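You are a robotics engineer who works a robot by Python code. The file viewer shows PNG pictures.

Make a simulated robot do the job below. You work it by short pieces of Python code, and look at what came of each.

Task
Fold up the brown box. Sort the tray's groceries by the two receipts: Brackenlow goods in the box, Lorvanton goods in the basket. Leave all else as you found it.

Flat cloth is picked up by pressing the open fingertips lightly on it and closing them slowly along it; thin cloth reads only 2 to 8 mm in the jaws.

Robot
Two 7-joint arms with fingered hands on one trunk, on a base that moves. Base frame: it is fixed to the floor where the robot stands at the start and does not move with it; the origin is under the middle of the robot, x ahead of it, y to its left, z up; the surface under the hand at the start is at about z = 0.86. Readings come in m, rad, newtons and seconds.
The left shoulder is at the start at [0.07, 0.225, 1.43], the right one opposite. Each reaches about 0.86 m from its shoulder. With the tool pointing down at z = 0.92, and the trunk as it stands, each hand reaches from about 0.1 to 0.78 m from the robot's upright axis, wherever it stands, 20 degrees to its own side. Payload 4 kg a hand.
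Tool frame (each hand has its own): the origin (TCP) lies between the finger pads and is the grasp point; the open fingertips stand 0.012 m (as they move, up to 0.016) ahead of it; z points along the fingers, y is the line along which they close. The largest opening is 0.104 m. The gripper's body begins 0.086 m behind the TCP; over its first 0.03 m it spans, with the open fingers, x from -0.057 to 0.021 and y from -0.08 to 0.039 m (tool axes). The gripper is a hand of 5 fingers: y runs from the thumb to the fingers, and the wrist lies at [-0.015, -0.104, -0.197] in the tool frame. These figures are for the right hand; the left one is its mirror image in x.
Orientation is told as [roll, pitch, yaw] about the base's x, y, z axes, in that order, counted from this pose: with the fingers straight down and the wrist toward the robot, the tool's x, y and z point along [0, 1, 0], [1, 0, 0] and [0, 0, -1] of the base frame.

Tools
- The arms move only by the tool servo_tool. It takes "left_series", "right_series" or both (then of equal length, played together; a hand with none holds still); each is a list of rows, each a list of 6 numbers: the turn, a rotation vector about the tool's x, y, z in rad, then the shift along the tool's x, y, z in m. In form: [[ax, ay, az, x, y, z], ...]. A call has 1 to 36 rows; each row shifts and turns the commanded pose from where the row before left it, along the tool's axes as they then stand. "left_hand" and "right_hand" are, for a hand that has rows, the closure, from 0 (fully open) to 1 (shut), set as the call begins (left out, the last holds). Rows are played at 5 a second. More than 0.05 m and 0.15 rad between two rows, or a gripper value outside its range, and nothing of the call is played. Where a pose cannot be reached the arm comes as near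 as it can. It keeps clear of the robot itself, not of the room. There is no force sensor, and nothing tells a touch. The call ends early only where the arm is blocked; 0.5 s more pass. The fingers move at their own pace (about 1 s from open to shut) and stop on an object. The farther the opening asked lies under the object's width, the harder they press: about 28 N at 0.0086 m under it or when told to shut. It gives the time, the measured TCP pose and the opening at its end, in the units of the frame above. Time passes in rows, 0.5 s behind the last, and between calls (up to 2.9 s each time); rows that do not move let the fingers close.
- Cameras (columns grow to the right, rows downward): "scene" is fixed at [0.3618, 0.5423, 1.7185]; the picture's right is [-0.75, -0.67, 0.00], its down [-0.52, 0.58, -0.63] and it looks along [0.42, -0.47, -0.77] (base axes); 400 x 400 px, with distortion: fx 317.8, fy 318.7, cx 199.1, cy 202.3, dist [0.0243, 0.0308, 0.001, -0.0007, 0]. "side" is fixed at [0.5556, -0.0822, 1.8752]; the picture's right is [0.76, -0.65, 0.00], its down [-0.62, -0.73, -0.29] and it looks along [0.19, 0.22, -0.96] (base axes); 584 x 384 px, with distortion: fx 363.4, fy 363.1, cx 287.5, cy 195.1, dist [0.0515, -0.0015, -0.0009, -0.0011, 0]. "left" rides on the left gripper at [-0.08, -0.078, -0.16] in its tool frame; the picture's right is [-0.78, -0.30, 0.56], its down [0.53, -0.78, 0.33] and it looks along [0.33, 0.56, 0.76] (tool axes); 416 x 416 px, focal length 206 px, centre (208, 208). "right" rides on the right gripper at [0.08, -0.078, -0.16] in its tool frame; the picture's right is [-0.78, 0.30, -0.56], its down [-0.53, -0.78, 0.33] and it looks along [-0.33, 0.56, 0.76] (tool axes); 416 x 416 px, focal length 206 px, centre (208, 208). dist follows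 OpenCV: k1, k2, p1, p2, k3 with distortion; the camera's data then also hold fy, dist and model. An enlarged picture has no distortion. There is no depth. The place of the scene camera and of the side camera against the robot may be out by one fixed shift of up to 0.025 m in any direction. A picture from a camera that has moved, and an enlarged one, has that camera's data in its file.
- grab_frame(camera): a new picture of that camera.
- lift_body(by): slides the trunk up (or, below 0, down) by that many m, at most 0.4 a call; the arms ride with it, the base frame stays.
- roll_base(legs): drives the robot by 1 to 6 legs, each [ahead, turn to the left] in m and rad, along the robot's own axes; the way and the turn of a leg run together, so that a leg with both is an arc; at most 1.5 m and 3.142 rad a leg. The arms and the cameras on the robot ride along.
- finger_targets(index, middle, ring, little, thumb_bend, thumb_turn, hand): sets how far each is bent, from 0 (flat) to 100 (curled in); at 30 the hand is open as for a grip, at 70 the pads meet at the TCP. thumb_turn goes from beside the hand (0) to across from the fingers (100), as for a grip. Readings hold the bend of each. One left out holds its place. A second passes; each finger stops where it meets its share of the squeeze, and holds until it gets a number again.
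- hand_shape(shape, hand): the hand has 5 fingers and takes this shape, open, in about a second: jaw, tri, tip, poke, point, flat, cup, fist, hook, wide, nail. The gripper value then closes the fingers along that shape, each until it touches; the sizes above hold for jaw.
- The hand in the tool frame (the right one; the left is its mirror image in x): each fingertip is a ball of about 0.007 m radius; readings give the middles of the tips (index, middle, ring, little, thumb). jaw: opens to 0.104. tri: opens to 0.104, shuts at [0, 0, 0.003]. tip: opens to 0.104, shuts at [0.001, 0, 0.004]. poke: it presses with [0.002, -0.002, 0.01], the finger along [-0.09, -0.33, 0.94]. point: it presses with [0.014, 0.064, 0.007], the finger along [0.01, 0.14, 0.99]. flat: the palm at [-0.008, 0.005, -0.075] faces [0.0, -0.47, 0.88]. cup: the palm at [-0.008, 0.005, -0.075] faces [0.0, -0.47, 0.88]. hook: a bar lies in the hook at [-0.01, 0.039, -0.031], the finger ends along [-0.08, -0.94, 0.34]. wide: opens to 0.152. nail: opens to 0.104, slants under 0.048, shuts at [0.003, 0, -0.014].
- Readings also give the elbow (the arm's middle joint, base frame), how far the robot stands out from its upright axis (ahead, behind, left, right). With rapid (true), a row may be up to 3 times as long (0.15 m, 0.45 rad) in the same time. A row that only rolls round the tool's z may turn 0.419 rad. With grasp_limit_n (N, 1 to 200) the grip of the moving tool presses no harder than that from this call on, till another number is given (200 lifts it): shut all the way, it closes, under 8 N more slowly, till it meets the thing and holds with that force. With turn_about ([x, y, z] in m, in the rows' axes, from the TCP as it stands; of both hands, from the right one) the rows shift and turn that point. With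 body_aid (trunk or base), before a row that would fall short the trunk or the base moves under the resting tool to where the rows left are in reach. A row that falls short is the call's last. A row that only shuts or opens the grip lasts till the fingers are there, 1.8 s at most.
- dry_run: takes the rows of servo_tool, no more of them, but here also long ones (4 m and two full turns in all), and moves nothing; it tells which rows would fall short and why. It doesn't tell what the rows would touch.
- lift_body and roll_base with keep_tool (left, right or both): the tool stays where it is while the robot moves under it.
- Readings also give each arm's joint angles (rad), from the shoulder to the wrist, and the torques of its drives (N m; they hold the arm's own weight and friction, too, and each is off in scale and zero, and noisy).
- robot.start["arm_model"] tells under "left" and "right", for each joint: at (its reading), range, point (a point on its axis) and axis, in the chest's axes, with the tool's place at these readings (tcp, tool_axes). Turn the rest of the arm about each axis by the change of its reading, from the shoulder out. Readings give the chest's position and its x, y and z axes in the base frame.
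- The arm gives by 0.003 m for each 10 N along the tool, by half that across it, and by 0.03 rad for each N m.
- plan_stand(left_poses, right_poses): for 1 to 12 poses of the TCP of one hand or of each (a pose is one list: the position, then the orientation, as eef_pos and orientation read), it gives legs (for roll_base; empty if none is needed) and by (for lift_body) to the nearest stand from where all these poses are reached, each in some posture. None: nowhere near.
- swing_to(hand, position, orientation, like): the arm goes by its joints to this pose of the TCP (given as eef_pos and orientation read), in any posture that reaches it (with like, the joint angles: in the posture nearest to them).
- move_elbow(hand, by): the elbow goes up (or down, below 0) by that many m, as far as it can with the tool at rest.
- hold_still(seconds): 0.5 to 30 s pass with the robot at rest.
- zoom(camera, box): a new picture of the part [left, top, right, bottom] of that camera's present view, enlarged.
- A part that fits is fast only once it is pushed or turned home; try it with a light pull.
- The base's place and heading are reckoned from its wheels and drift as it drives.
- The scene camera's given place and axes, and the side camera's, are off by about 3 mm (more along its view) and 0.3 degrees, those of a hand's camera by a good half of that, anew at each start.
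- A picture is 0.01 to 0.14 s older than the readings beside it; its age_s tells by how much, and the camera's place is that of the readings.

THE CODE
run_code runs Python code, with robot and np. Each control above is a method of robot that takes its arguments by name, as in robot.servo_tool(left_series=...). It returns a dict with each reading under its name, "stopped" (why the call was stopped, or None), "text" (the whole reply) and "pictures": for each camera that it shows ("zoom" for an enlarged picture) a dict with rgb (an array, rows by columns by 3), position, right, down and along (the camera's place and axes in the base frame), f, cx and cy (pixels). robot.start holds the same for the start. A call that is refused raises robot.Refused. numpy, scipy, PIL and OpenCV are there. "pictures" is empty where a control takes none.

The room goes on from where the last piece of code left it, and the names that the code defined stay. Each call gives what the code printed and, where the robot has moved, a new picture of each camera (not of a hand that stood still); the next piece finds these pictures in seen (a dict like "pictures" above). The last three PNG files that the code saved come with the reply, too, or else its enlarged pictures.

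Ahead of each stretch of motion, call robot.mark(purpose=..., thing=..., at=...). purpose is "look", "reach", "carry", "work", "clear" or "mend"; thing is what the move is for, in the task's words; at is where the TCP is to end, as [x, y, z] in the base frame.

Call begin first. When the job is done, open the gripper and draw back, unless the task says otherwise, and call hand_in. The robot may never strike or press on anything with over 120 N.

Request:
begin()

```text
The code runs in /workdir/runs/start0.
t: 0.0
left_eef_pos: [0.4402, 0.1715, 1.0277]
left_orientation: [-0.001, -0.001, 0.0]
left_opening: 0.1037
left_shape: jaw
left_bend: [30.0, 30.0, 30.0, 30.0, 30.0, 97.0]
left_fingertips: [[-0.0061, 0.058, 0.0033], [0.0106, 0.0586, 0.0044], [0.0279, 0.0602, -0.0001], [0.0424, 0.0566, -0.0194], [0.0001, -0.0592, 0.0014]]
left_joint angles: [-0.023, 0.339, -0.361, 2.159, 0.026, -1.424, 0.485]
left_joint torques: [6.54, 2.16, 2.49, 5.76, -0.31, 0.73, 0.01]
left_elbow: [0.0832, 0.3279, 1.114]
right_eef_pos: [0.4617, -0.3133, 0.9926]
right_orientation: [-0.001, 0.0, 0.0]
right_opening: 0.1035
right_shape: jaw
right_bend: [30.0, 30.0, 30.0, 30.0, 30.0, 97.0]
right_fingertips: [[0.0059, 0.0579, 0.003], [-0.0116, 0.0588, 0.0042], [-0.0276, 0.0591, 0.0006], [-0.0432, 0.0576, -0.0188], [0.0005, -0.0591, 0.0019]]
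right_joint angles: [-0.115, 0.459, 0.005, 1.965, 0.358, -1.175, 0.182]
right_joint torques: [4.74, 7.53, 3.71, 7.23, -0.12, 0.63, 0.0]
right_elbow: [0.058, -0.371, 1.131]
trunk travel left (down, up): [-0.925, 0.015]
robot x, y, heading: [0.0029, -0.0007, -0.003]
stands out: [0.539, 0.27, 0.397, 0.439]
chest position: [0.0015, 0.0004, 1.4298]
chest axes: [[1.0, 0.0, -0.0001], [0.0, 1.0, 0.0], [0.0001, 0.0, 1.0]]
at 0 s; pictures: scene, right, left, side
```

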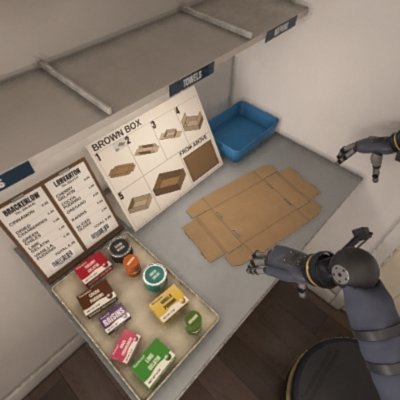

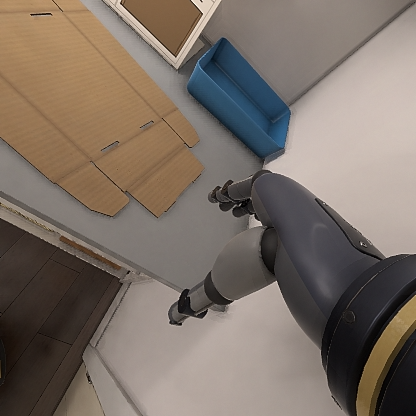

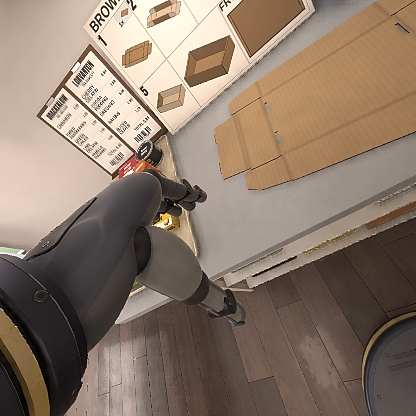

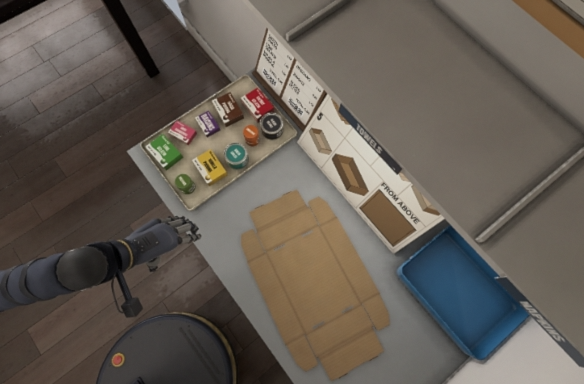

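```python
print(robot.start.keys())
r=robot.zoom(camera="scene", box=[85,80,225,235])
print(r.keys())
r=robot.zoom(camera="scene", box=[0,150,130,290])
r=robot.zoom(camera="scene", box=[175,150,335,280])
```

```text
dict_keys(['stopped', 'text', 't', 'left_eef_pos', 'left_orientation', 'left_opening', 'left_shape', 'left_bend', 'left_fingertips', 'left_joint angles', 'left_joint torques', 'left_elbow', 'right_eef_pos', 'right_orientation', 'right_opening', 'right_shape', 'right_bend', 'right_fingertips', 'right_joint angles', 'right_joint torques', 'right_elbow', 'trunk travel left (down, up)', 'robot x, y, heading', 'stands out', 'chest position', 'chest axes', 'pictures', 'arm_model'])
dict_keys(['stopped', 'text', '2.60 times; it has an f, cx and cy of its own', 'pictures'])
at 0 s; pictures: 002_zoom.png, 003_zoom.png, 004_zoom.png
```

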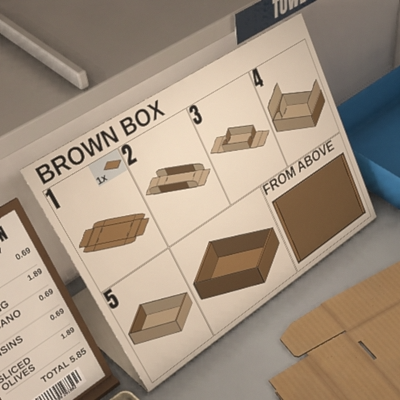

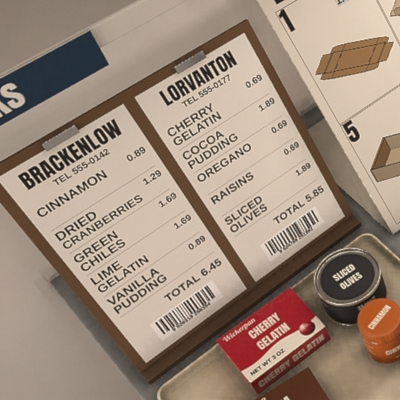

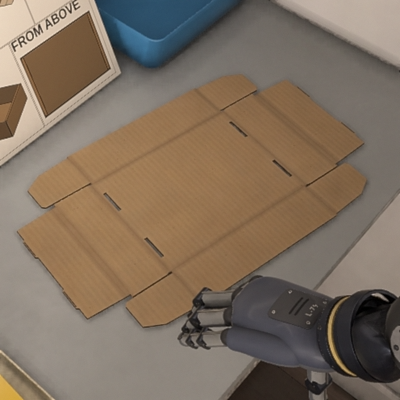

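```python
r=robot.zoom(camera="scene", box=[130,100,205,175])
r=robot.zoom(camera="scene", box=[60,230,215,400])
r=robot.zoom(camera="side", box=[130,70,310,220])
```

```text
at 0 s; pictures: 005_zoom.png, 006_zoom.png, 007_zoom.png
```

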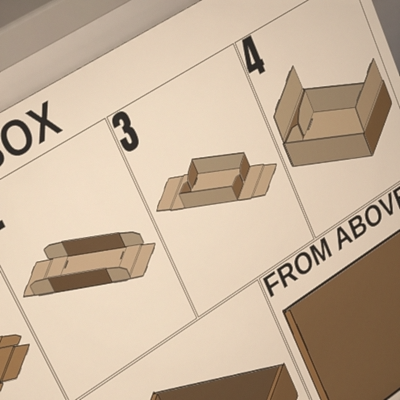

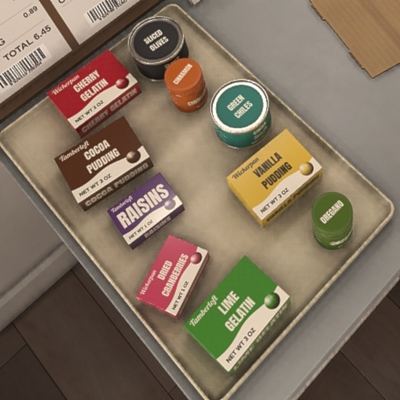

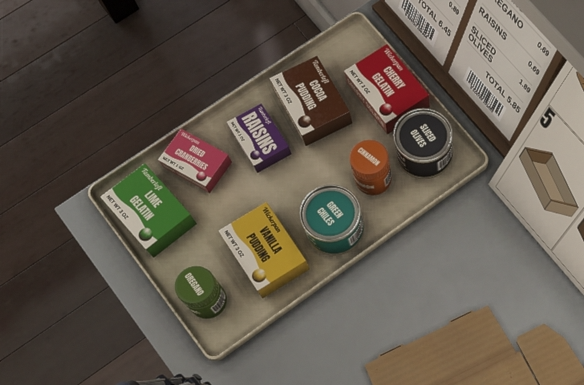

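```python
r=robot.zoom(camera="side", box=[220,180,420,384])
r=robot.zoom(camera="scene", box=[98,128,168,198])
r=robot.zoom(camera="left", box=[90,0,260,130])
print(robot.start['arm_model'])
print({k:(v if k!='rgb' else v.shape) for k,v in robot.start['pictures']['side'].items()})
print({k:(v if k!='rgb' else v.shape) for k,v in r['pictures']['zoom'].items()})
```

```text
{'left': {'at': [-0.02217, 0.33824, -0.36059, 2.15984, 0.02548, -1.42332, 0.48503], 'range': [[-1.15192, 2.96706], [-0.40143, 2.56563], [-2.56563, 2.56563], [0.03491, 2.51327], [-2.86234, 2.86234], [-2.00713, 2.00713], [-3.00197, 3.00197]], 'point': [[0.0698, 0.1551, 0.0001], [0.0698, 0.2251, 0.0001], [0.0678, 0.2579, -0.0933], [0.0816, 0.3279, -0.3139], [0.1697, 0.284, -0.2905], [0.3357, 0.1868, -0.2042], [0.3688, 0.1868, -0.2481]], 'axis': [[0.0, -1.0, 0.0], [0.9998, 0.0, -0.0221], [0.0209, -0.3318, 0.9431], [-0.3597, -0.8827, -0.3026], [-0.7872, 0.4611, -0.4094], [-0.3723, -0.8847, -0.2805], [-0.6018, 0.0, 0.7986]], 'slides': [False, False, False, False, False, False, False], 'tcp': [0.4401, 0.1718, -0.4015], 'tool_axes': [[0.0, 1.0, -0.0001], [1.0, 0.0, 0.0], [0.0, -0.0001, -1.0]]}, 'right': {'at': [-0.11484, 0.45867, 0.00436, 1.96524, 0.35867, -1.17496, 0.18151], 'range': [[-1.15192, 2.96706], [-0.40143, 2.56563], [-2.56563, 2.56563], [0.03491, 2.51327], [-2.86234, 2.86234], [-2.00713, 2.00713], [-3.00197, 3.00197]], 'point': [[0.0698, -0.1549, 0.0001], [0.0698, -0.2249, 0.0001], [0.0597, -0.2688, -0.0881], [0.0558, -0.3711, -0.2961], [0.1565, -0.3628, -0.2898], [0.3582, -0.3277, -0.2395], [0.3913, -0.3277, -0.2834]], 'axis': [[0.0, -1.0, 0.0], [-0.9934, 0.0, 0.1145], [-0.1027, -0.4428, -0.8907], [0.0463, -0.8966, 0.4404], [0.9568, 0.1666, 0.2384], [0.1442, -0.9836, 0.1086], [0.6019, 0.0001, -0.7986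]], 'slides': [False, False, False, False, False, False, False], 'tcp': [0.4626, -0.3127, -0.4367], 'tool_axes': [[-0.0001, 1.0, 0.0], [1.0, 0.0001, 0.0001], [0.0001, 0.0, -1.0]]}}
{'position': array([ 0.5556, -0.0822,  1.8752]), 'right': array([ 0.7636, -0.6457,  0.    ]), 'down': array([-0.6175, -0.7303, -0.2921]), 'along': array([ 0.1886,  0.2231, -0.9564]), 'f': 363.4, 'cx': 287.5, 'cy': 195.1, 'fy': 363.1, 'dist': array([ 0.0515, -0.0015, -0.0009, -0.0011,  0.    ]), 'model': 'radial', 'age_s': 0.109, 'rgb': (384, 584, 3)}
{'position': array([0.3618, 0.0922, 1.1884]), 'right': array([-0.296 , -0.7762, -0.5567]), 'down': array([-0.7769,  0.5347, -0.3323]), 'along': array([ 0.5556,  0.3341, -0.7613]), 'f': 502.8, 'cx': 288.8, 'cy': 509.0, 'age_s': 0.107, 'rgb': (416, 416, 3)}
at 0 s; pictures: 008_zoom.png, 009_zoom.png, 010_zoom.png
```

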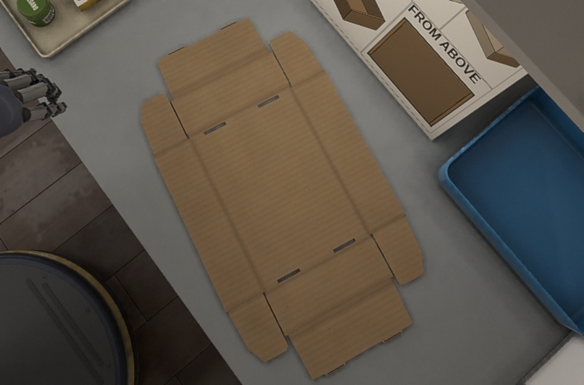

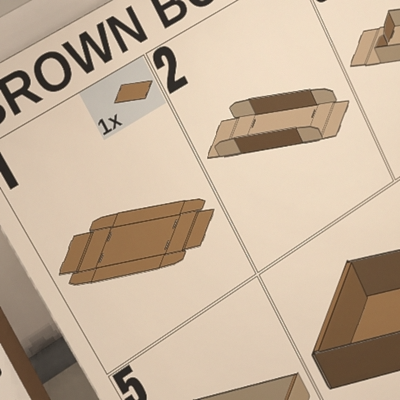

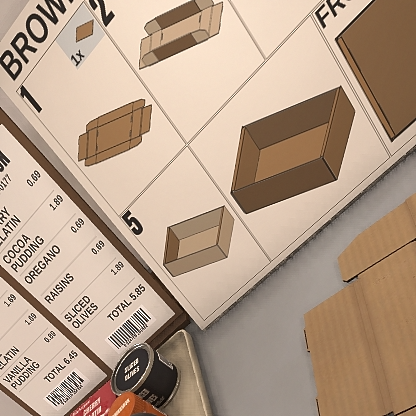

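```python
import cv2, numpy as np
from PIL import Image, ImageDraw
from scipy.spatial.transform import Rotation as Rot
np.set_printoptions(precision=4, suppress=True, linewidth=160)
def proj(c,P):
    P=np.atleast_2d(np.array(P,float)); d=P-c['position']
    x=d@c['right']; y=d@c['down']; z=d@c['along']
    x=x/z;y=y/z
    if 'dist' in c and c['dist'] is not None:
        k1,k2,p1,p2,k3=c['dist']; r2=x*x+y*y
        g=1+k1*r2+k2*r2*r2+k3*r2**3
        x,y=x*g+2*p1*x*y+p2*(r2+2*x*x), y*g+p1*(r2+2*y*y)+2*p2*x*y
    return np.stack([c['f']*x+c['cx'], c.get('fy',c['f'])*y+c['cy']],1)
def ray(c,uv):
    x=(uv[0]-c['cx'])/c['f']; y=(uv[1]-c['cy'])/c.get('fy',c['f'])
    if 'dist' in c and c['dist'] is not None:
        k1,k2,p1,p2,k3=c['dist']; x0,y0=x,y
        for i in range(20):
            r2=x*x+y*y; g=1+k1*r2+k2*r2*r2+k3*r2**3
            x=(x0-2*p1*x*y-p2*(r2+2*x*x))/g; y=(y0-p1*(r2+2*y*y)-2*p2*x*y)/g
    d=c['along']+x*c['right']+y*c['down']
    return np.array(c['position']), d/np.linalg.norm(d)
def onz(c,uv,z):
    o,d=ray(c,uv); return o+d*(z-o[2])/d[2]
def tri(obs):
    A=np.zeros((3,3));b=np.zeros(3)
    for c,uv in obs:
        o,d=ray(c,uv); M=np.eye(3)-np.outer(d,d); A+=M;b+=M@o
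    p=np.linalg.solve(A,b)
    return p,[float(np.linalg.norm(np.cross(p-ray(c,uv)[0],ray(c,uv)[1]))) for c,uv in obs]
def ortho(c,z,x0,x1,y0,y1,res=0.0006,grid=0.05):
    # picture up = +x, left = +y
    xs=np.arange(x1,x0,-res); ys=np.arange(y1,y0,-res)
    X,Y=np.meshgrid(xs,ys,indexing='ij')
    P=np.stack([X.ravel(),Y.ravel(),np.full(X.size,z)],1)
    uv=proj(c,P).astype(np.float32)
    bad=((P-c['position'])@c['along'])<0.01
    uv[bad]=-100
    im=cv2.remap(c['rgb'],uv[:,0].reshape(X.shape),uv[:,1].reshape(X.shape),cv2.INTER_CUBIC)
    im=np.ascontiguousarray(im)
    if grid:
        for x in np.arange(np.ceil(x0/grid)*grid,x1,grid):
            r=int(round((x1-x)/res)); 
            cv2.putText(im,'%.2f'%x,(2,r-2),0,0.4,(255,255,0),1)
            for y in np.arange(np.ceil(y0/grid)*grid,y1,grid):
                cc=int(round((y1-y)/res)); cv2.drawMarker(im,(cc,r),(0,255,255),cv2.MARKER_CROSS,5,1)
        for y in np.arange(np.ceil(y0/grid)*grid,y1,grid):
            cc=int(round((y1-y)/res)); cv2.putText(im,'%.2f'%y,(cc-14,12),0,0.4,(255,255,0),1)
    return im
def save(im,n): Image.fromarray(im).save(n)
def zoom(cam,box): return robot.zoom(camera=cam,box=[int(b) for b in box])['pictures']['zoom']
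S=robot.start['pictures']
zs=zoom('side',[220,180,420,384]); zc=zoom('scene',[175,150,335,280])
save(ortho(zs,0.86,0.45,0.85,-0.35,0.25),'o_side.png')
save(ortho(zc,0.86,0.45,0.85,-0.35,0.25),'o_scene.png')
save(ortho(S['side'],0.86,0.3,1.1,-0.6,0.7,res=0.0013,grid=0.1),'o_all.png')
```

```text
at 0 s; pictures: o_side.png, o_scene.png, o_all.png
```

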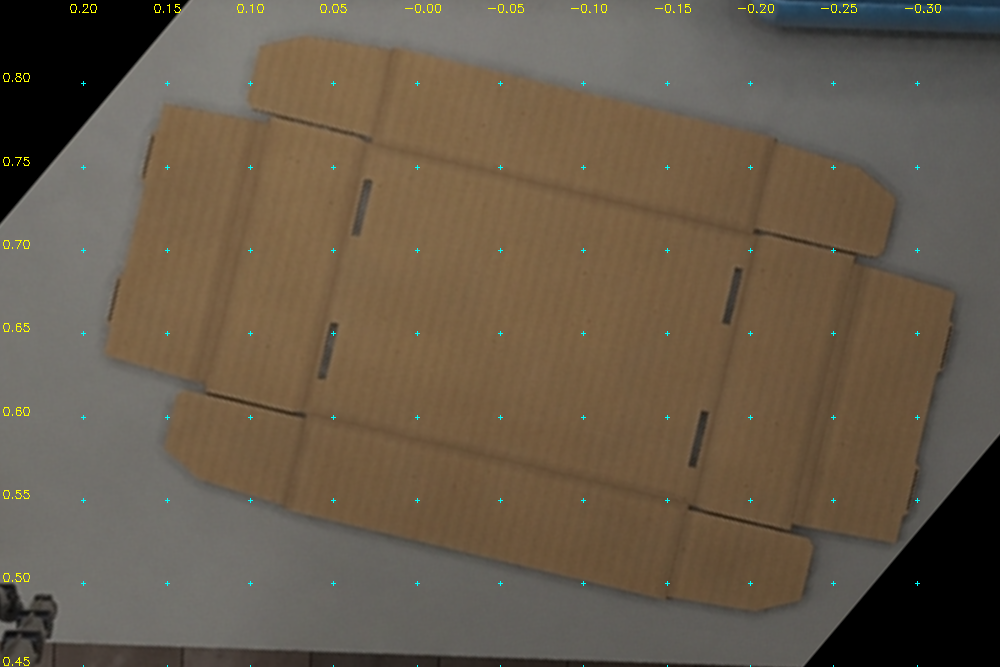

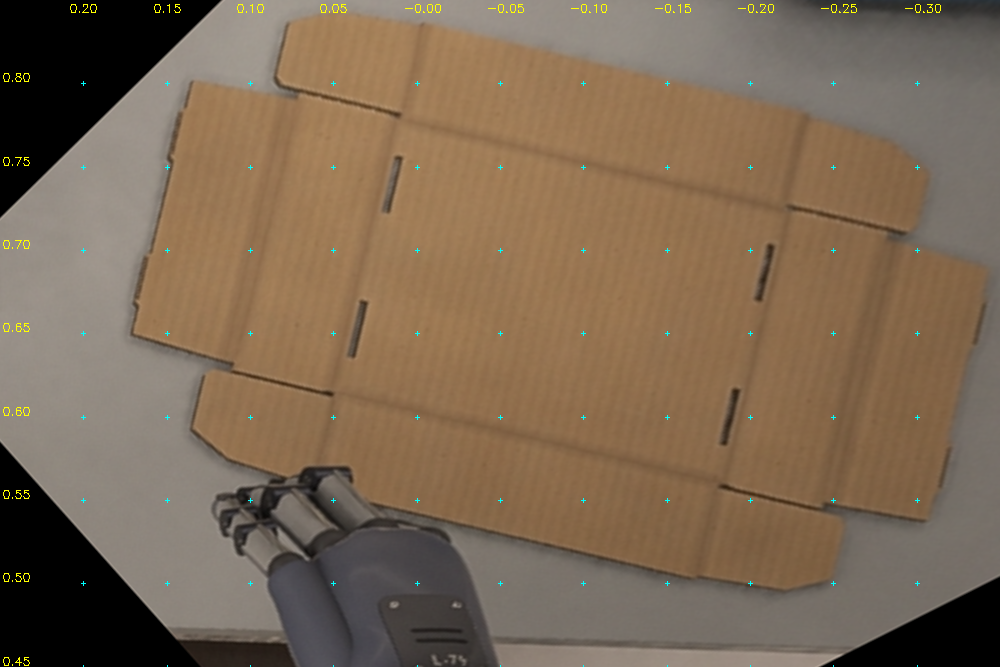

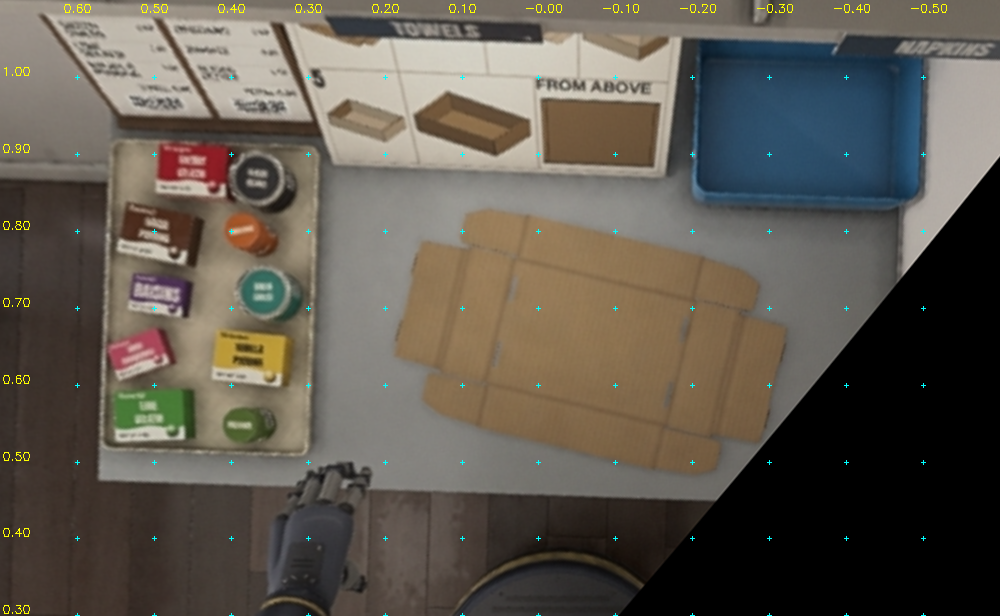

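```python
zl=zoom('left',[200,0,416,216]); zr=zoom('right',[0,0,230,230])
save(ortho(zl,0.863,0.45,0.85,-0.35,0.25),'o_left.png')
save(ortho(zr,0.863,0.45,0.85,-0.35,0.25),'o_right.png')
```

```text
at 0 s; pictures: o_left.png, o_right.png
```

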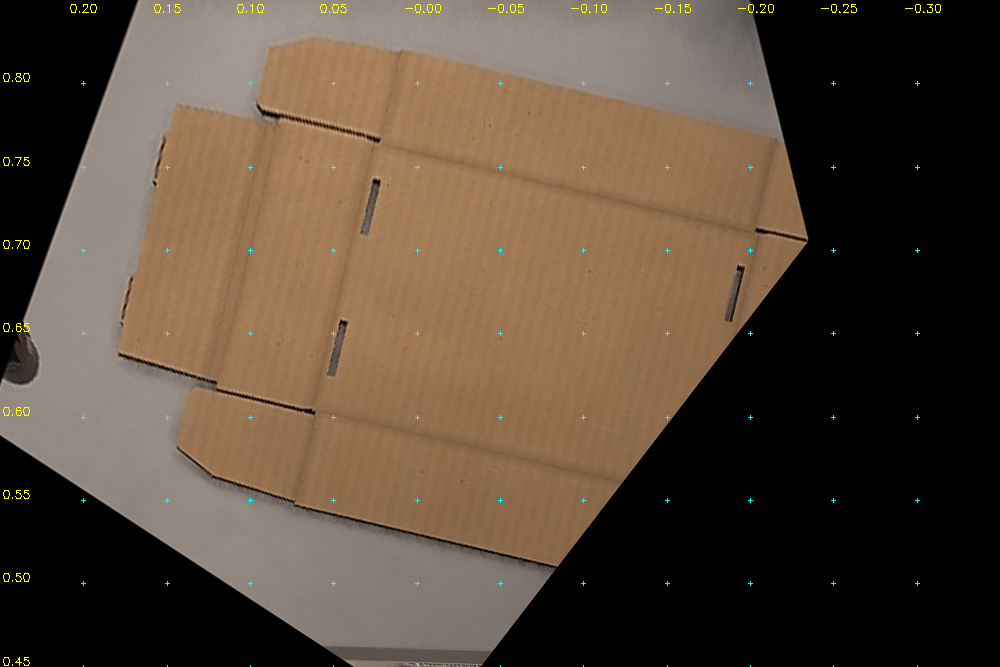

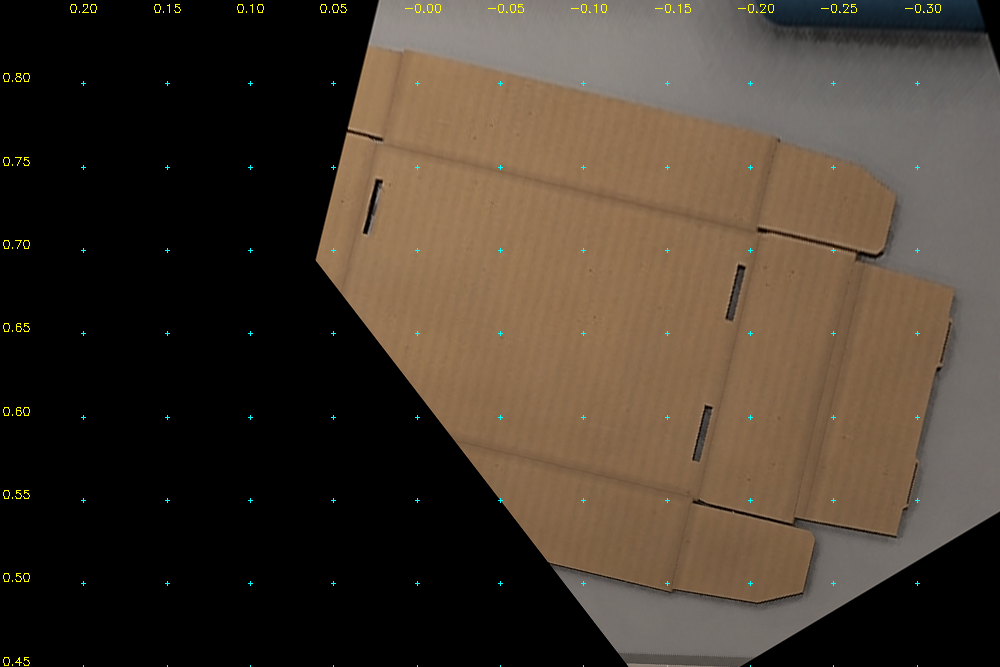

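```python
from scipy.optimize import least_squares
def o2w(p,z): return np.array([0.85-p[1]*0.0006,0.25-p[0]*0.0006,z])
W=[(372,207),(337,348),(735,293),(702,433),(381,141),(315,411),(757,230),(693,501)]
SD=[(362,208),(328,351),(732,296),(698,439),(371,141),(305,415),(754,231),(689,507)]
SC=[(392,184),(357,329),(765,272),(730,417),(401,115),(333,394),(788,207),(720,487)]
Wp=np.array([o2w(p,0.863) for p in W])
uvs=proj(zs,[o2w(p,0.86) for p in SD]); uvc=proj(zc,[o2w(p,0.86) for p in SC])
def corr(c,dp,rv):
    R=Rot.from_rotvec(rv); d=dict(c); d['position']=np.array(c['position'])+dp
    for k in('right','down','along'): d[k]=R.apply(c[k])
    return d
def res(p):
    a=corr(zs,p[0:3]+p[3:6],p[6:9]); b=corr(zc,p[0:3]+p[9:12],p[12:15])
    return np.r_[(proj(a,Wp)-uvs).ravel()/0.7,(proj(b,Wp)-uvc).ravel()/0.7,p[0:3]/0.02,p[3:6]/0.003,p[9:12]/0.003,p[6:9]/0.004,p[12:15]/0.004]
s=least_squares(res,np.zeros(15)); p=s.x; print(p, np.abs(s.fun[:32]).max())
CORR={'side':(p[0:3]+p[3:6],p[6:9]),'scene':(p[0:3]+p[9:12],p[12:15])}
def fix(c,name): return corr(c,*CORR[name]) if name in CORR else c
def Z(cam,box): return fix(zoom(cam,box),cam)
a=zoom('left',[205,90,325,210]); b=zoom('right',[70,110,210,250]); c=zoom('left',[160,160,230,230])
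```

```text
[ 0.0004 -0.0029 -0.0163  0.0011 -0.0004  0.0012 -0.0005 -0.002   0.0002 -0.0011  0.0003 -0.0016  0.0008  0.0037 -0.    ] 0.7099627635070404
at 0 s; pictures: 015_zoom.png, 016_zoom.png, 017_zoom.png
```

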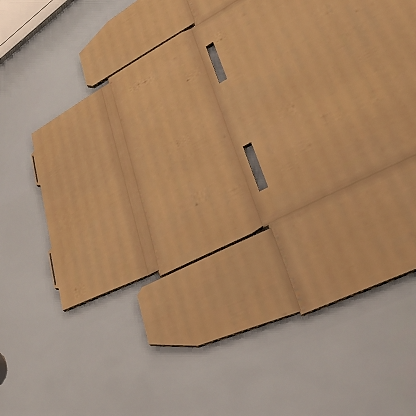

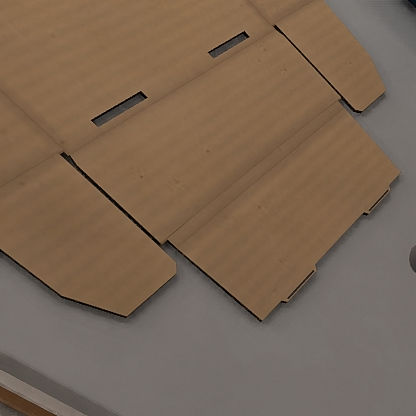

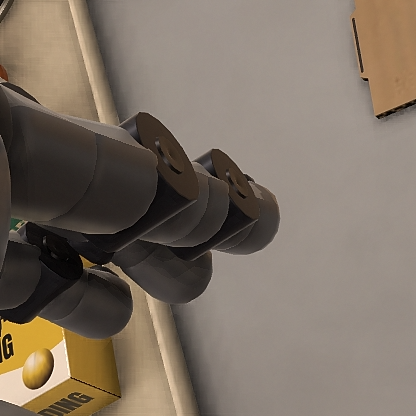

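```python
a=zoom('scene',[325,115,400,190]); b=zoom('scene',[240,225,330,315]); c=zoom('side',[120,200,210,290])
```

```text
at 0 s; pictures: 018_zoom.png, 019_zoom.png, 020_zoom.png
```

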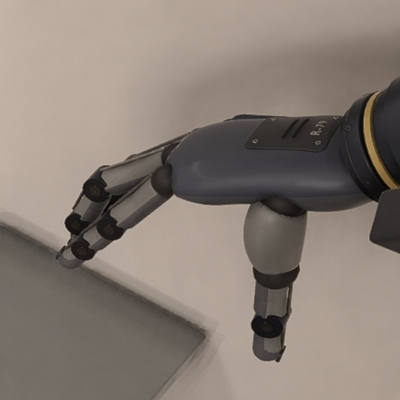

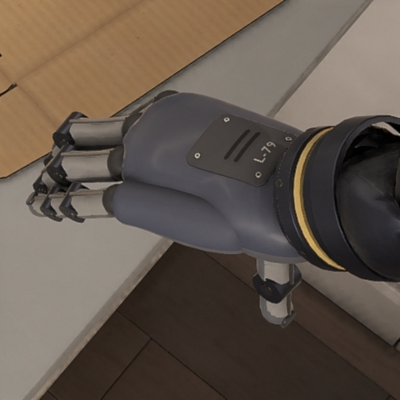

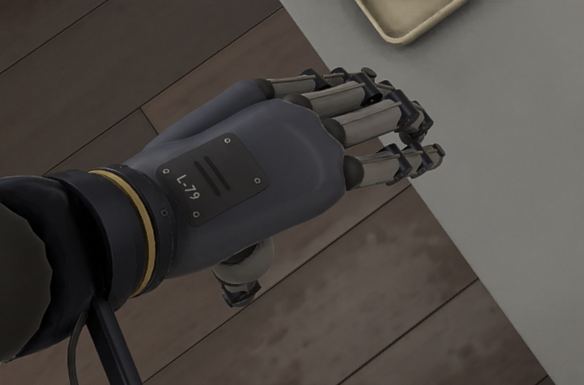

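```python
class BF:
    def __init__(s,c,yaw): s.c=np.array(c,float); s.yaw=yaw
    @property
    def R(s): return Rot.from_euler('z',s.yaw).as_matrix()
    def w(s,p): return s.c+s.R@np.array(p,float)
    def b(s,p): return s.R.T@(np.array(p,float)-s.c)
B=BF([0.6576,-0.0719,0.86],np.radians(-13.4))
def orthoB(c,B,z,x0=-0.17,x1=0.17,y0=-0.27,y1=0.27,res=0.0005,grid=0.02):
    xs=np.arange(x1,x0,-res); ys=np.arange(y1,y0,-res)
    X,Y=np.meshgrid(xs,ys,indexing='ij')
    P=np.stack([X.ravel(),Y.ravel(),np.full(X.size,z)],1)@B.R.T+B.c
    uv=proj(c,P).astype(np.float32); uv[((P-c['position'])@c['along'])<0.01]=-100
    im=np.ascontiguousarray(cv2.remap(c['rgb'],uv[:,0].reshape(X.shape),uv[:,1].reshape(X.shape),cv2.INTER_CUBIC))
    for x in np.arange(np.ceil(x0/grid)*grid,x1,grid):
        r=int(round((x1-x)/res)); cv2.putText(im,'%d'%round(x*1000),(2,r+3),0,0.35,(255,255,0),1)
        for y in np.arange(np.ceil(y0/grid)*grid,y1,grid):
            cc=int(round((y1-y)/res)); cv2.circle(im,(cc,r),1,(0,255,255),-1)
    for y in np.arange(np.ceil(y0/grid)*grid,y1,grid):
        cc=int(round((y1-y)/res)); cv2.putText(im,'%d'%round(y*1000),(cc-12,12),0,0.35,(255,255,0),1)
    return im
save(orthoB(zl,B,0.003),'b_left.png'); save(orthoB(zr,B,0.003),'b_right.png'); save(orthoB(fix(zs,'side'),B,0.003),'b_side.png')
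```

```text
at 0 s; pictures: b_left.png, b_right.png, b_side.png
```

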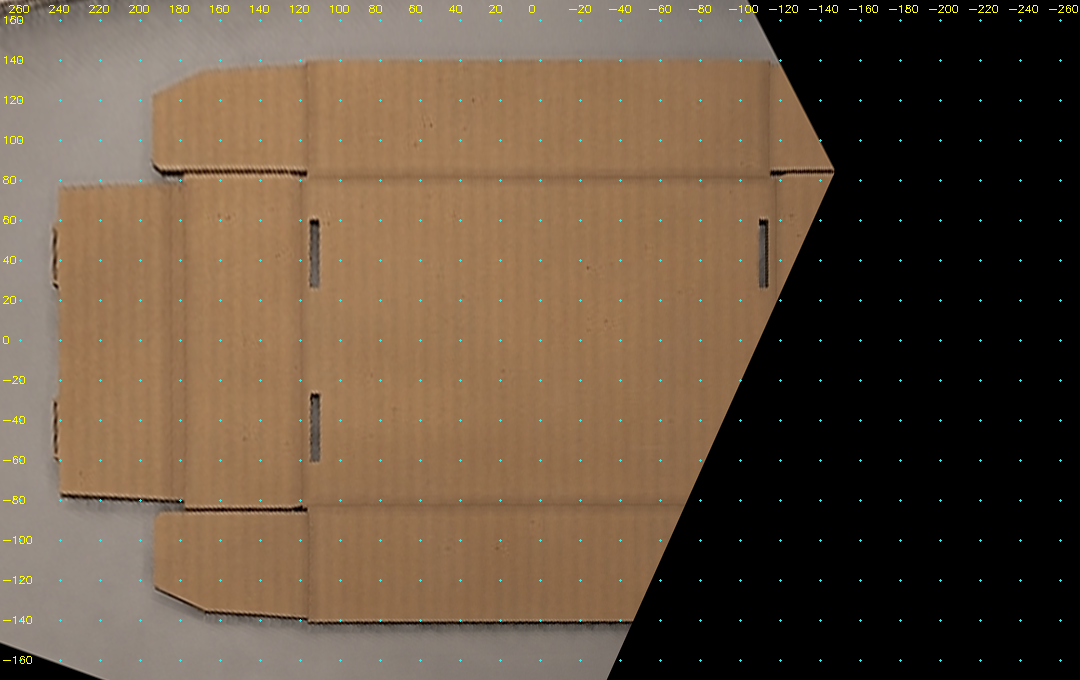

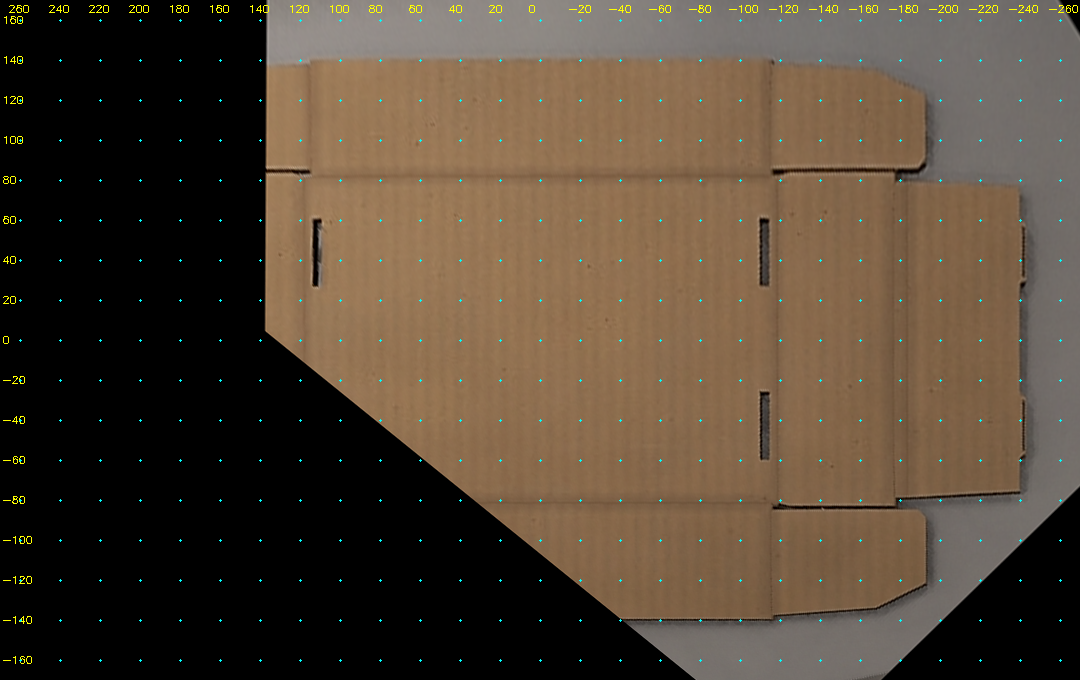

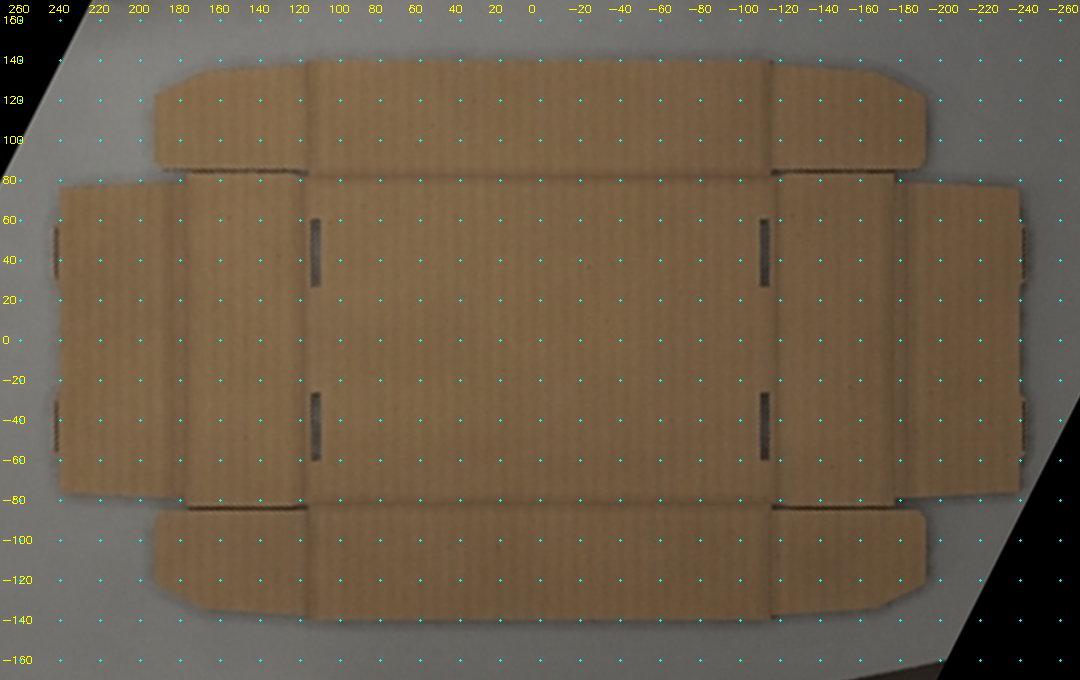

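```python
sc=fix(S['scene'],'scene'); sd=fix(S['side'],'side')
save(cv2.resize(sc['rgb'],None,fx=2.5,fy=2.5,interpolation=cv2.INTER_CUBIC),'sc.png')
save(cv2.resize(sd['rgb'],None,fx=2,fy=2,interpolation=cv2.INTER_CUBIC),'sd.png')
save(cv2.resize(S['right']['rgb'],None,fx=2,fy=2,interpolation=cv2.INTER_CUBIC),'rr.png')
```

```text
at 0 s; pictures: sc.png, sd.png, rr.png
```

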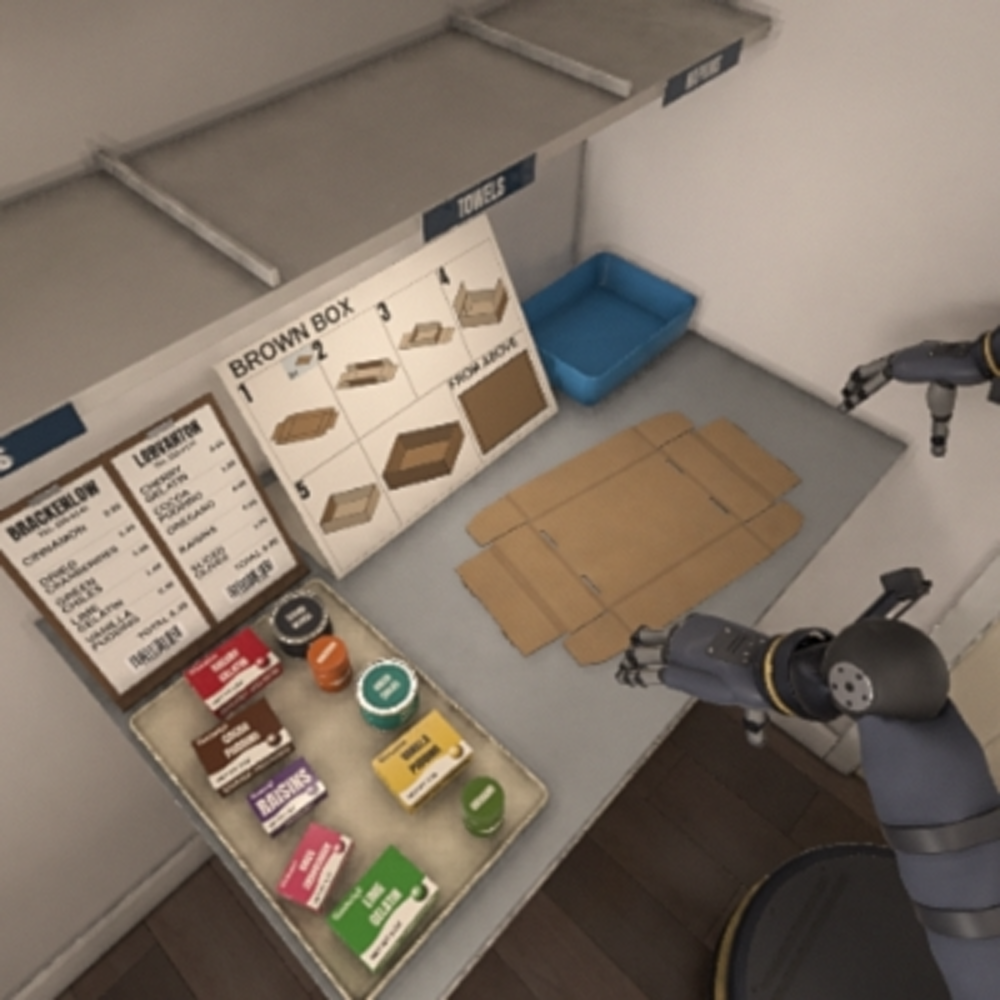

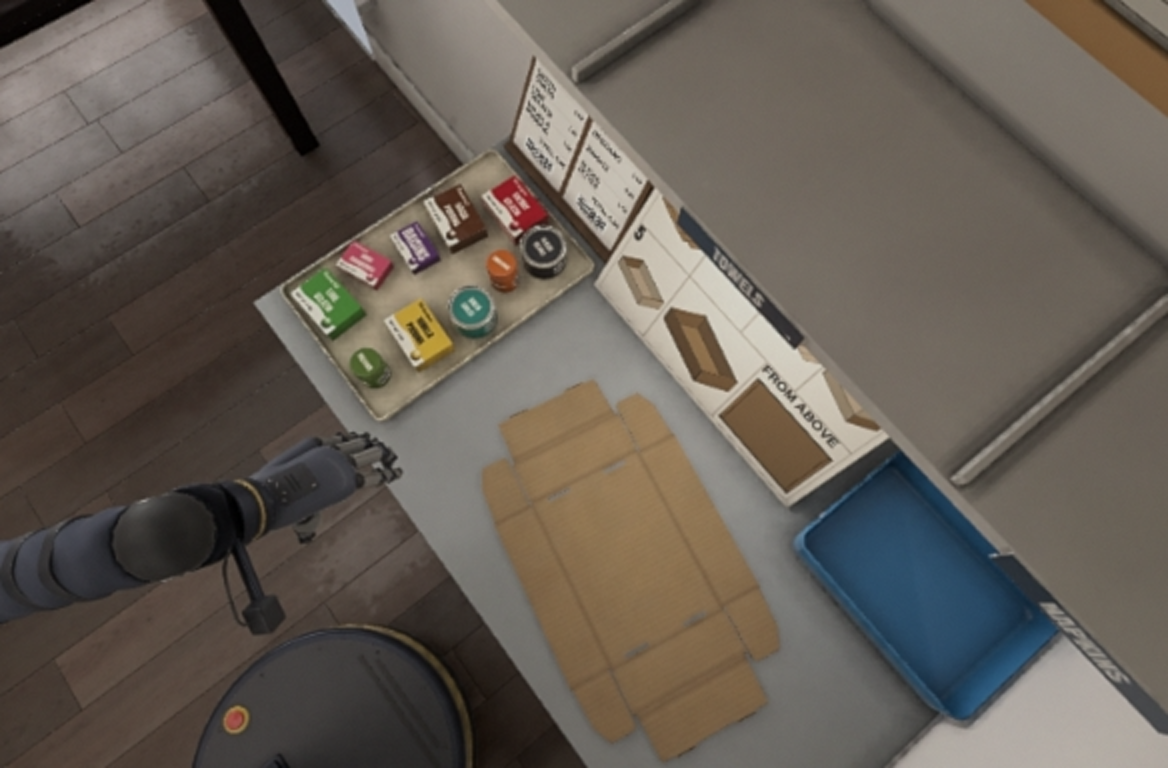

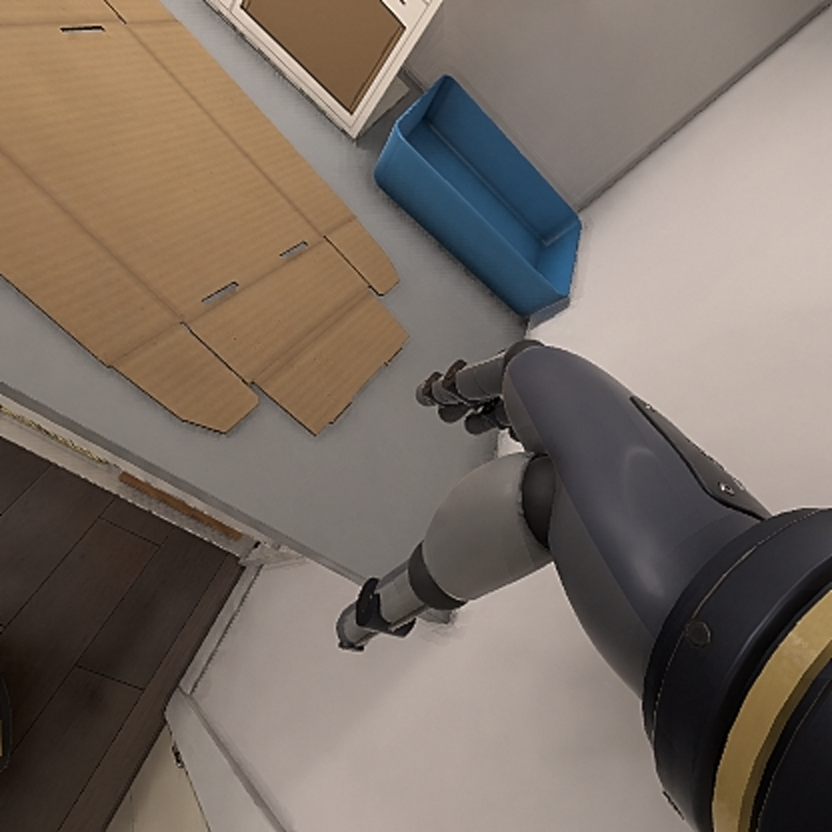

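```python
def k(p,s): return ((p[0]+0.5)/s-0.5,(p[1]+0.5)/s-0.5)
rr=S['right']
print('towels label L top',tri([(sc,k((422,216),2.5)),(sd,k((684,208),2))]))
print('towels label R top',tri([(sc,k((535,155),2.5)),(sd,k((803,338),2))]))
print('towels label R bot',tri([(sc,k((533,183),2.5)),(sd,k((795,347),2))]))
print('napkin L',tri([(sc,k((666,82),2.5)),(sd,k((1012,555),2))]))
print('sheet BL',tri([(sc,k((337,578),2.5)),(sd,k((596,285),2))]))
print('sheet BR',tri([(sc,k((557,410),2.5)),(sd,k((788,505),2)),(rr,k((355,138),2))]))
print('basket near-left rim',tri([(sd,k((796,545),2)),(rr,k((392,130),2))]))
print('basket near-right rim',tri([(sc,k((697,298),2.5)),(sd,k((962,722),2)),(rr,k((570,297),2))]))
print('basket far-right rim',tri([(sc,k((606,253),2.5)),(rr,k((581,220),2))]))
print('table corner R',onz(sc,k((908,443),2.5),0.86), 'wall/table',onz(sc,k((692,330),2.5),0.86),onz(sd,k((890,762),2),0.86),onz(rr,k((528,325),2),0.86), onz(rr,k((497,450),2),0.86))
print('table corner L',onz(sd,k((255,302),2),0.86))
print('floor wall', onz(rr,k((168,708),2),0),onz(rr,k((243,565),2),0),onz(sc,k((845,775),2.5),0),onz(sc,k((770,725),2.5),0))
print('base front', onz(sd,k((455,695),2),0.25),onz(sd,k((455,695),2),0.3))
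```

```text
towels label L top (array([0.8389, 0.1049, 1.3163]), [0.0007992626578071766, 0.0007992626578072097])
towels label R top (array([ 0.8319, -0.0424,  1.3169]), [0.00021511871188040788, 0.00021511871188029246])
towels label R bot (array([ 0.8342, -0.042 ,  1.2887]), [0.0014242434563985034, 0.0014242434563985506])
napkin L (array([ 0.8261, -0.2564,  1.3163]), [0.00032157914984302927, 0.0003215791498429827])
sheet BL (array([0.8863, 0.2533, 0.8645]), [0.00041468836462158035, 0.0004146883646214951])
sheet BR (array([ 0.8703, -0.1653,  0.8662]), [0.0006701663715035526, 0.0008596408815886523, 0.0003973281291573497])
basket near-left rim (array([ 0.8232, -0.2   ,  0.9277]), [0.0013801442891159593, 0.0013801442891159252])
basket near-right rim (array([ 0.8268, -0.4633,  0.9274]), [0.002739422843336575, 0.0010667217665965786, 0.0027030559633090794])
basket far-right rim (array([ 1.0101, -0.4647,  0.9275]), [0.0017221600698490254, 0.0017221600698493424])
table corner R [ 0.4513 -0.4559  0.86  ] wall/table [ 0.8258 -0.4671  0.86  ] [ 0.7436 -0.4646  0.86  ] [ 0.8313 -0.4677  0.86  ] [ 0.6247 -0.4633  0.86  ]
table corner L [0.4834 0.557  0.86  ]
floor wall [ 0.2355 -0.4443  0.    ] [ 0.5417 -0.4397  0.    ] [ 0.2293 -0.4385  0.    ] [ 0.404  -0.4311  0.    ]
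base front [ 0.2722 -0.0478  0.25  ] [ 0.281 -0.049  0.3  ]
at 0 s; pictures: none, as the robot has not moved
```

```python
a=zoom('right',[155,280,215,340]); b=zoom('left',[200,280,260,340]); c=zoom('scene',[360,155,392,187])
```

```text
at 0 s; pictures: 021_zoom.png, 022_zoom.png, 023_zoom.png
```

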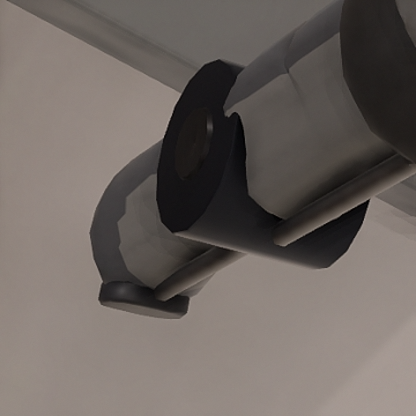

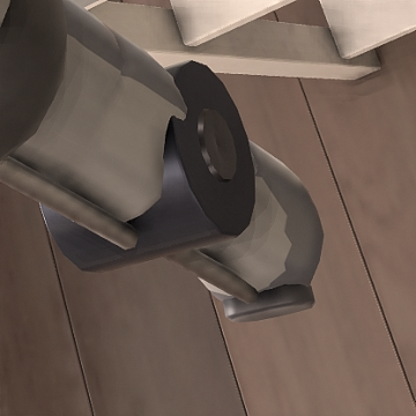

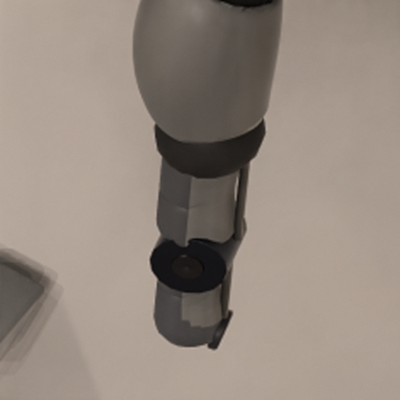

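```python
import time, datetime
R0=np.array([[0,1,0],[1,0,0],[0,0,-1.]]).T
def Rrpy(o): return Rot.from_euler('xyz',o).as_matrix()@R0
def rpy(R): return Rot.from_matrix(R@R0.T).as_euler('xyz')
def Rdeg(yaw=0,fwd=0,roll=0):  # fwd: fingers tilt forward; applied roll, pitch, yaw
    return Rrpy(np.radians([roll,-fwd,yaw]))
class St: pass
st=St(); st.r=robot.start; st.cmd={}
def meas(h,r=None):
    r=r or st.r; return np.array(r[h+'_eef_pos']),Rrpy(r[h+'_orientation'])
def sync(h=None):
    for k_ in ([h] if h else ['left','right']): st.cmd[k_]=meas(k_)
sync()
def tips(h,r=None):
    r=r or st.r; p,R=meas(h,r); return p+np.array(r[h+'_fingertips'])@R.T
def show(r=None):
    r=r or st.r
    print('t',r['t'],'stopped',r['stopped'],'base',r['robot x, y, heading'],'chest z',r['chest position'][2])
    for h in('left','right'):
        p,R=meas(h,r); cp,cR=st.cmd[h]
        print(h,p,np.degrees(r[h+'_orientation']).round(1),'err mm',((p-cp)*1000).round(1),'deg',np.degrees(Rot.from_matrix(R@cR.T).as_rotvec()).round(1),'open',r[h+'_opening'],'bend',r[h+'_bend'],'elbow',r[h+'_elbow'])
def rows_of(start,poses):
    p,R=start; out=[]
    for q,Q in poses:
        out.append(list(map(float,np.r_[Rot.from_matrix(R.T@Q).as_rotvec(),R.T@(q-p)]))); p,R=q,Q
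    return out
def path(start,ways,vmax=0.04,wmax=0.12,n=None,ease=True,blend=0.03):
    # smooth path through way poses, corners rounded, eased at the ends
    P=[start]+list(ways); dense=[]
    for (a,A),(b,Bm) in zip(P[:-1],P[1:]):
        rv=Rot.from_matrix(A.T@Bm).as_rotvec()
        L=max(np.linalg.norm(b-a)/vmax,np.linalg.norm(rv)/wmax,1e-3); m=max(2,int(np.ceil(L*40)))
        for i in range(m): dense.append((a+(b-a)*i/m,A@Rot.from_rotvec(rv*i/m).as_matrix()))
    dense.append(P[-1])
    X=np.array([d[0] for d in dense]); w=int(blend/vmax*40)
    if w>1 and len(P)>2:
        Y=X.copy()
        for i in range(len(X)):
            k_=min(w,i,len(X)-1-i); Y[i]=X[i-k_:i+k_+1].mean(0)
        X=Y
    L=(len(dense)-1)/40
    if n is None: n=max(1,int(np.ceil(L+(1.5 if ease else 0)-1e-6)))
    v=np.ones(n)
    if ease and n>=3: v[0]=0.55; v[-1]=0.35
    if ease and n>=6: v[-2]=0.75
    s=np.cumsum(v)/v.sum()*(len(dense)-1)
    out=[]
    for u in s:
        i=min(int(u),len(dense)-2); f=u-i
        A,Bm=dense[i][1],dense[i+1][1]
        out.append((X[i]*(1-f)+X[i+1]*f,A@Rot.from_rotvec(Rot.from_matrix(A.T@Bm).as_rotvec()*f).as_matrix()))
    return out
def play(left=None,right=None,lh=None,rh=None,dry=False,quiet=False,**kw):
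    n=max(len(left or []),len(right or [])); a={}
    for h,ps,g in(('left',left,lh),('right',right,rh)):
        if ps:
            ps=list(ps)+[ps[-1]]*(n-len(ps)); a[h+'_series']=rows_of(st.cmd[h],ps)
            if g is not None and not dry: a[h+'_hand']=g
    if dry:
        r=robot.dry_run(**a); print(r['text']); return r
    r=robot.servo_tool(**a,**kw); st.r=r
    for h,ps in(('left',left),('right',right)):
        if ps: st.cmd[h]=ps[-1]
    if not quiet or r['stopped']: show()
    return r
def call(name,resync=False,**kw):
    r=getattr(robot,name)(**kw); st.r=r
    if resync: sync()
    return r
AM=robot.start['arm_model']
def fk(h,q,chest=None):
    m=AM[h]; T=np.eye(4); pts=[]
    for i in range(7):
        pts.append((T@np.r_[m['point'][i],1])[:3])
        Rm=Rot.from_rotvec(np.array(m['axis'][i])/np.linalg.norm(m['axis'][i])*(q[i]-m['at'][i])).as_matrix(); M=np.eye(4); M[:3,:3]=Rm; M[:3,3]=m['point'][i]-Rm@m['point'][i]; T=T@M
    p=(T@np.r_[m['tcp'],1])[:3]; R=T[:3,:3]@np.array(m['tool_axes']).T
    cp,cR=chest or (np.array(st.r['chest position']),np.array(st.r['chest axes']).T)
    return cp+cR@p,cR@R,np.array(pts)@cR.T+cp
print(fk('right',robot.start['right_joint angles']))
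```

```text
(array([ 0.4641, -0.3129,  0.9931]), array([[ 0.0011,  1.    , -0.    ],
       [ 1.    , -0.0011, -0.0008],
       [-0.0008, -0.    , -1.    ]]), array([[ 0.0713, -0.1545,  1.4299],
       [ 0.0713, -0.2245,  1.4299],
       [ 0.0612, -0.2684,  1.3417],
       [ 0.0572, -0.3708,  1.1338],
       [ 0.1579, -0.3626,  1.14  ],
       [ 0.3597, -0.3276,  1.1903],
       [ 0.3928, -0.3277,  1.1464]]))
at 0 s; pictures: none, as the robot has not moved
```

```python
robot.mark(purpose="reach",thing="brown box",at=[0.50,-0.29,0.99])
r=call('roll_base',resync=True,legs=[[0.0,0.76],[0.17,0.0],[0.0,-0.99]]); show(); print(r['stands out'])
```

```text
t 6.2 stopped None base [0.1246, 0.1162, -0.198] chest z 1.4286
left [0.5852 0.2003 1.0283] [  0.    0.1 -11.1] err mm [0. 0. 0.] deg [0. 0. 0.] open 0.1038 bend [30.0, 30.0, 30.0, 30.0, 30.0, 97.0] elbow [0.263, 0.4221, 1.1159]
right [ 0.5154 -0.2787  0.9921] [  0.   -0.1 -11.1] err mm [0. 0. 0.] deg [0. 0. 0.] open 0.1038 bend [30.0, 30.0, 30.0, 30.0, 30.0, 97.0] elbow [0.1067, -0.2569, 1.1335]
[0.539, 0.27, 0.398, 0.439]
at 6 s; pictures: scene, right, left, side
```

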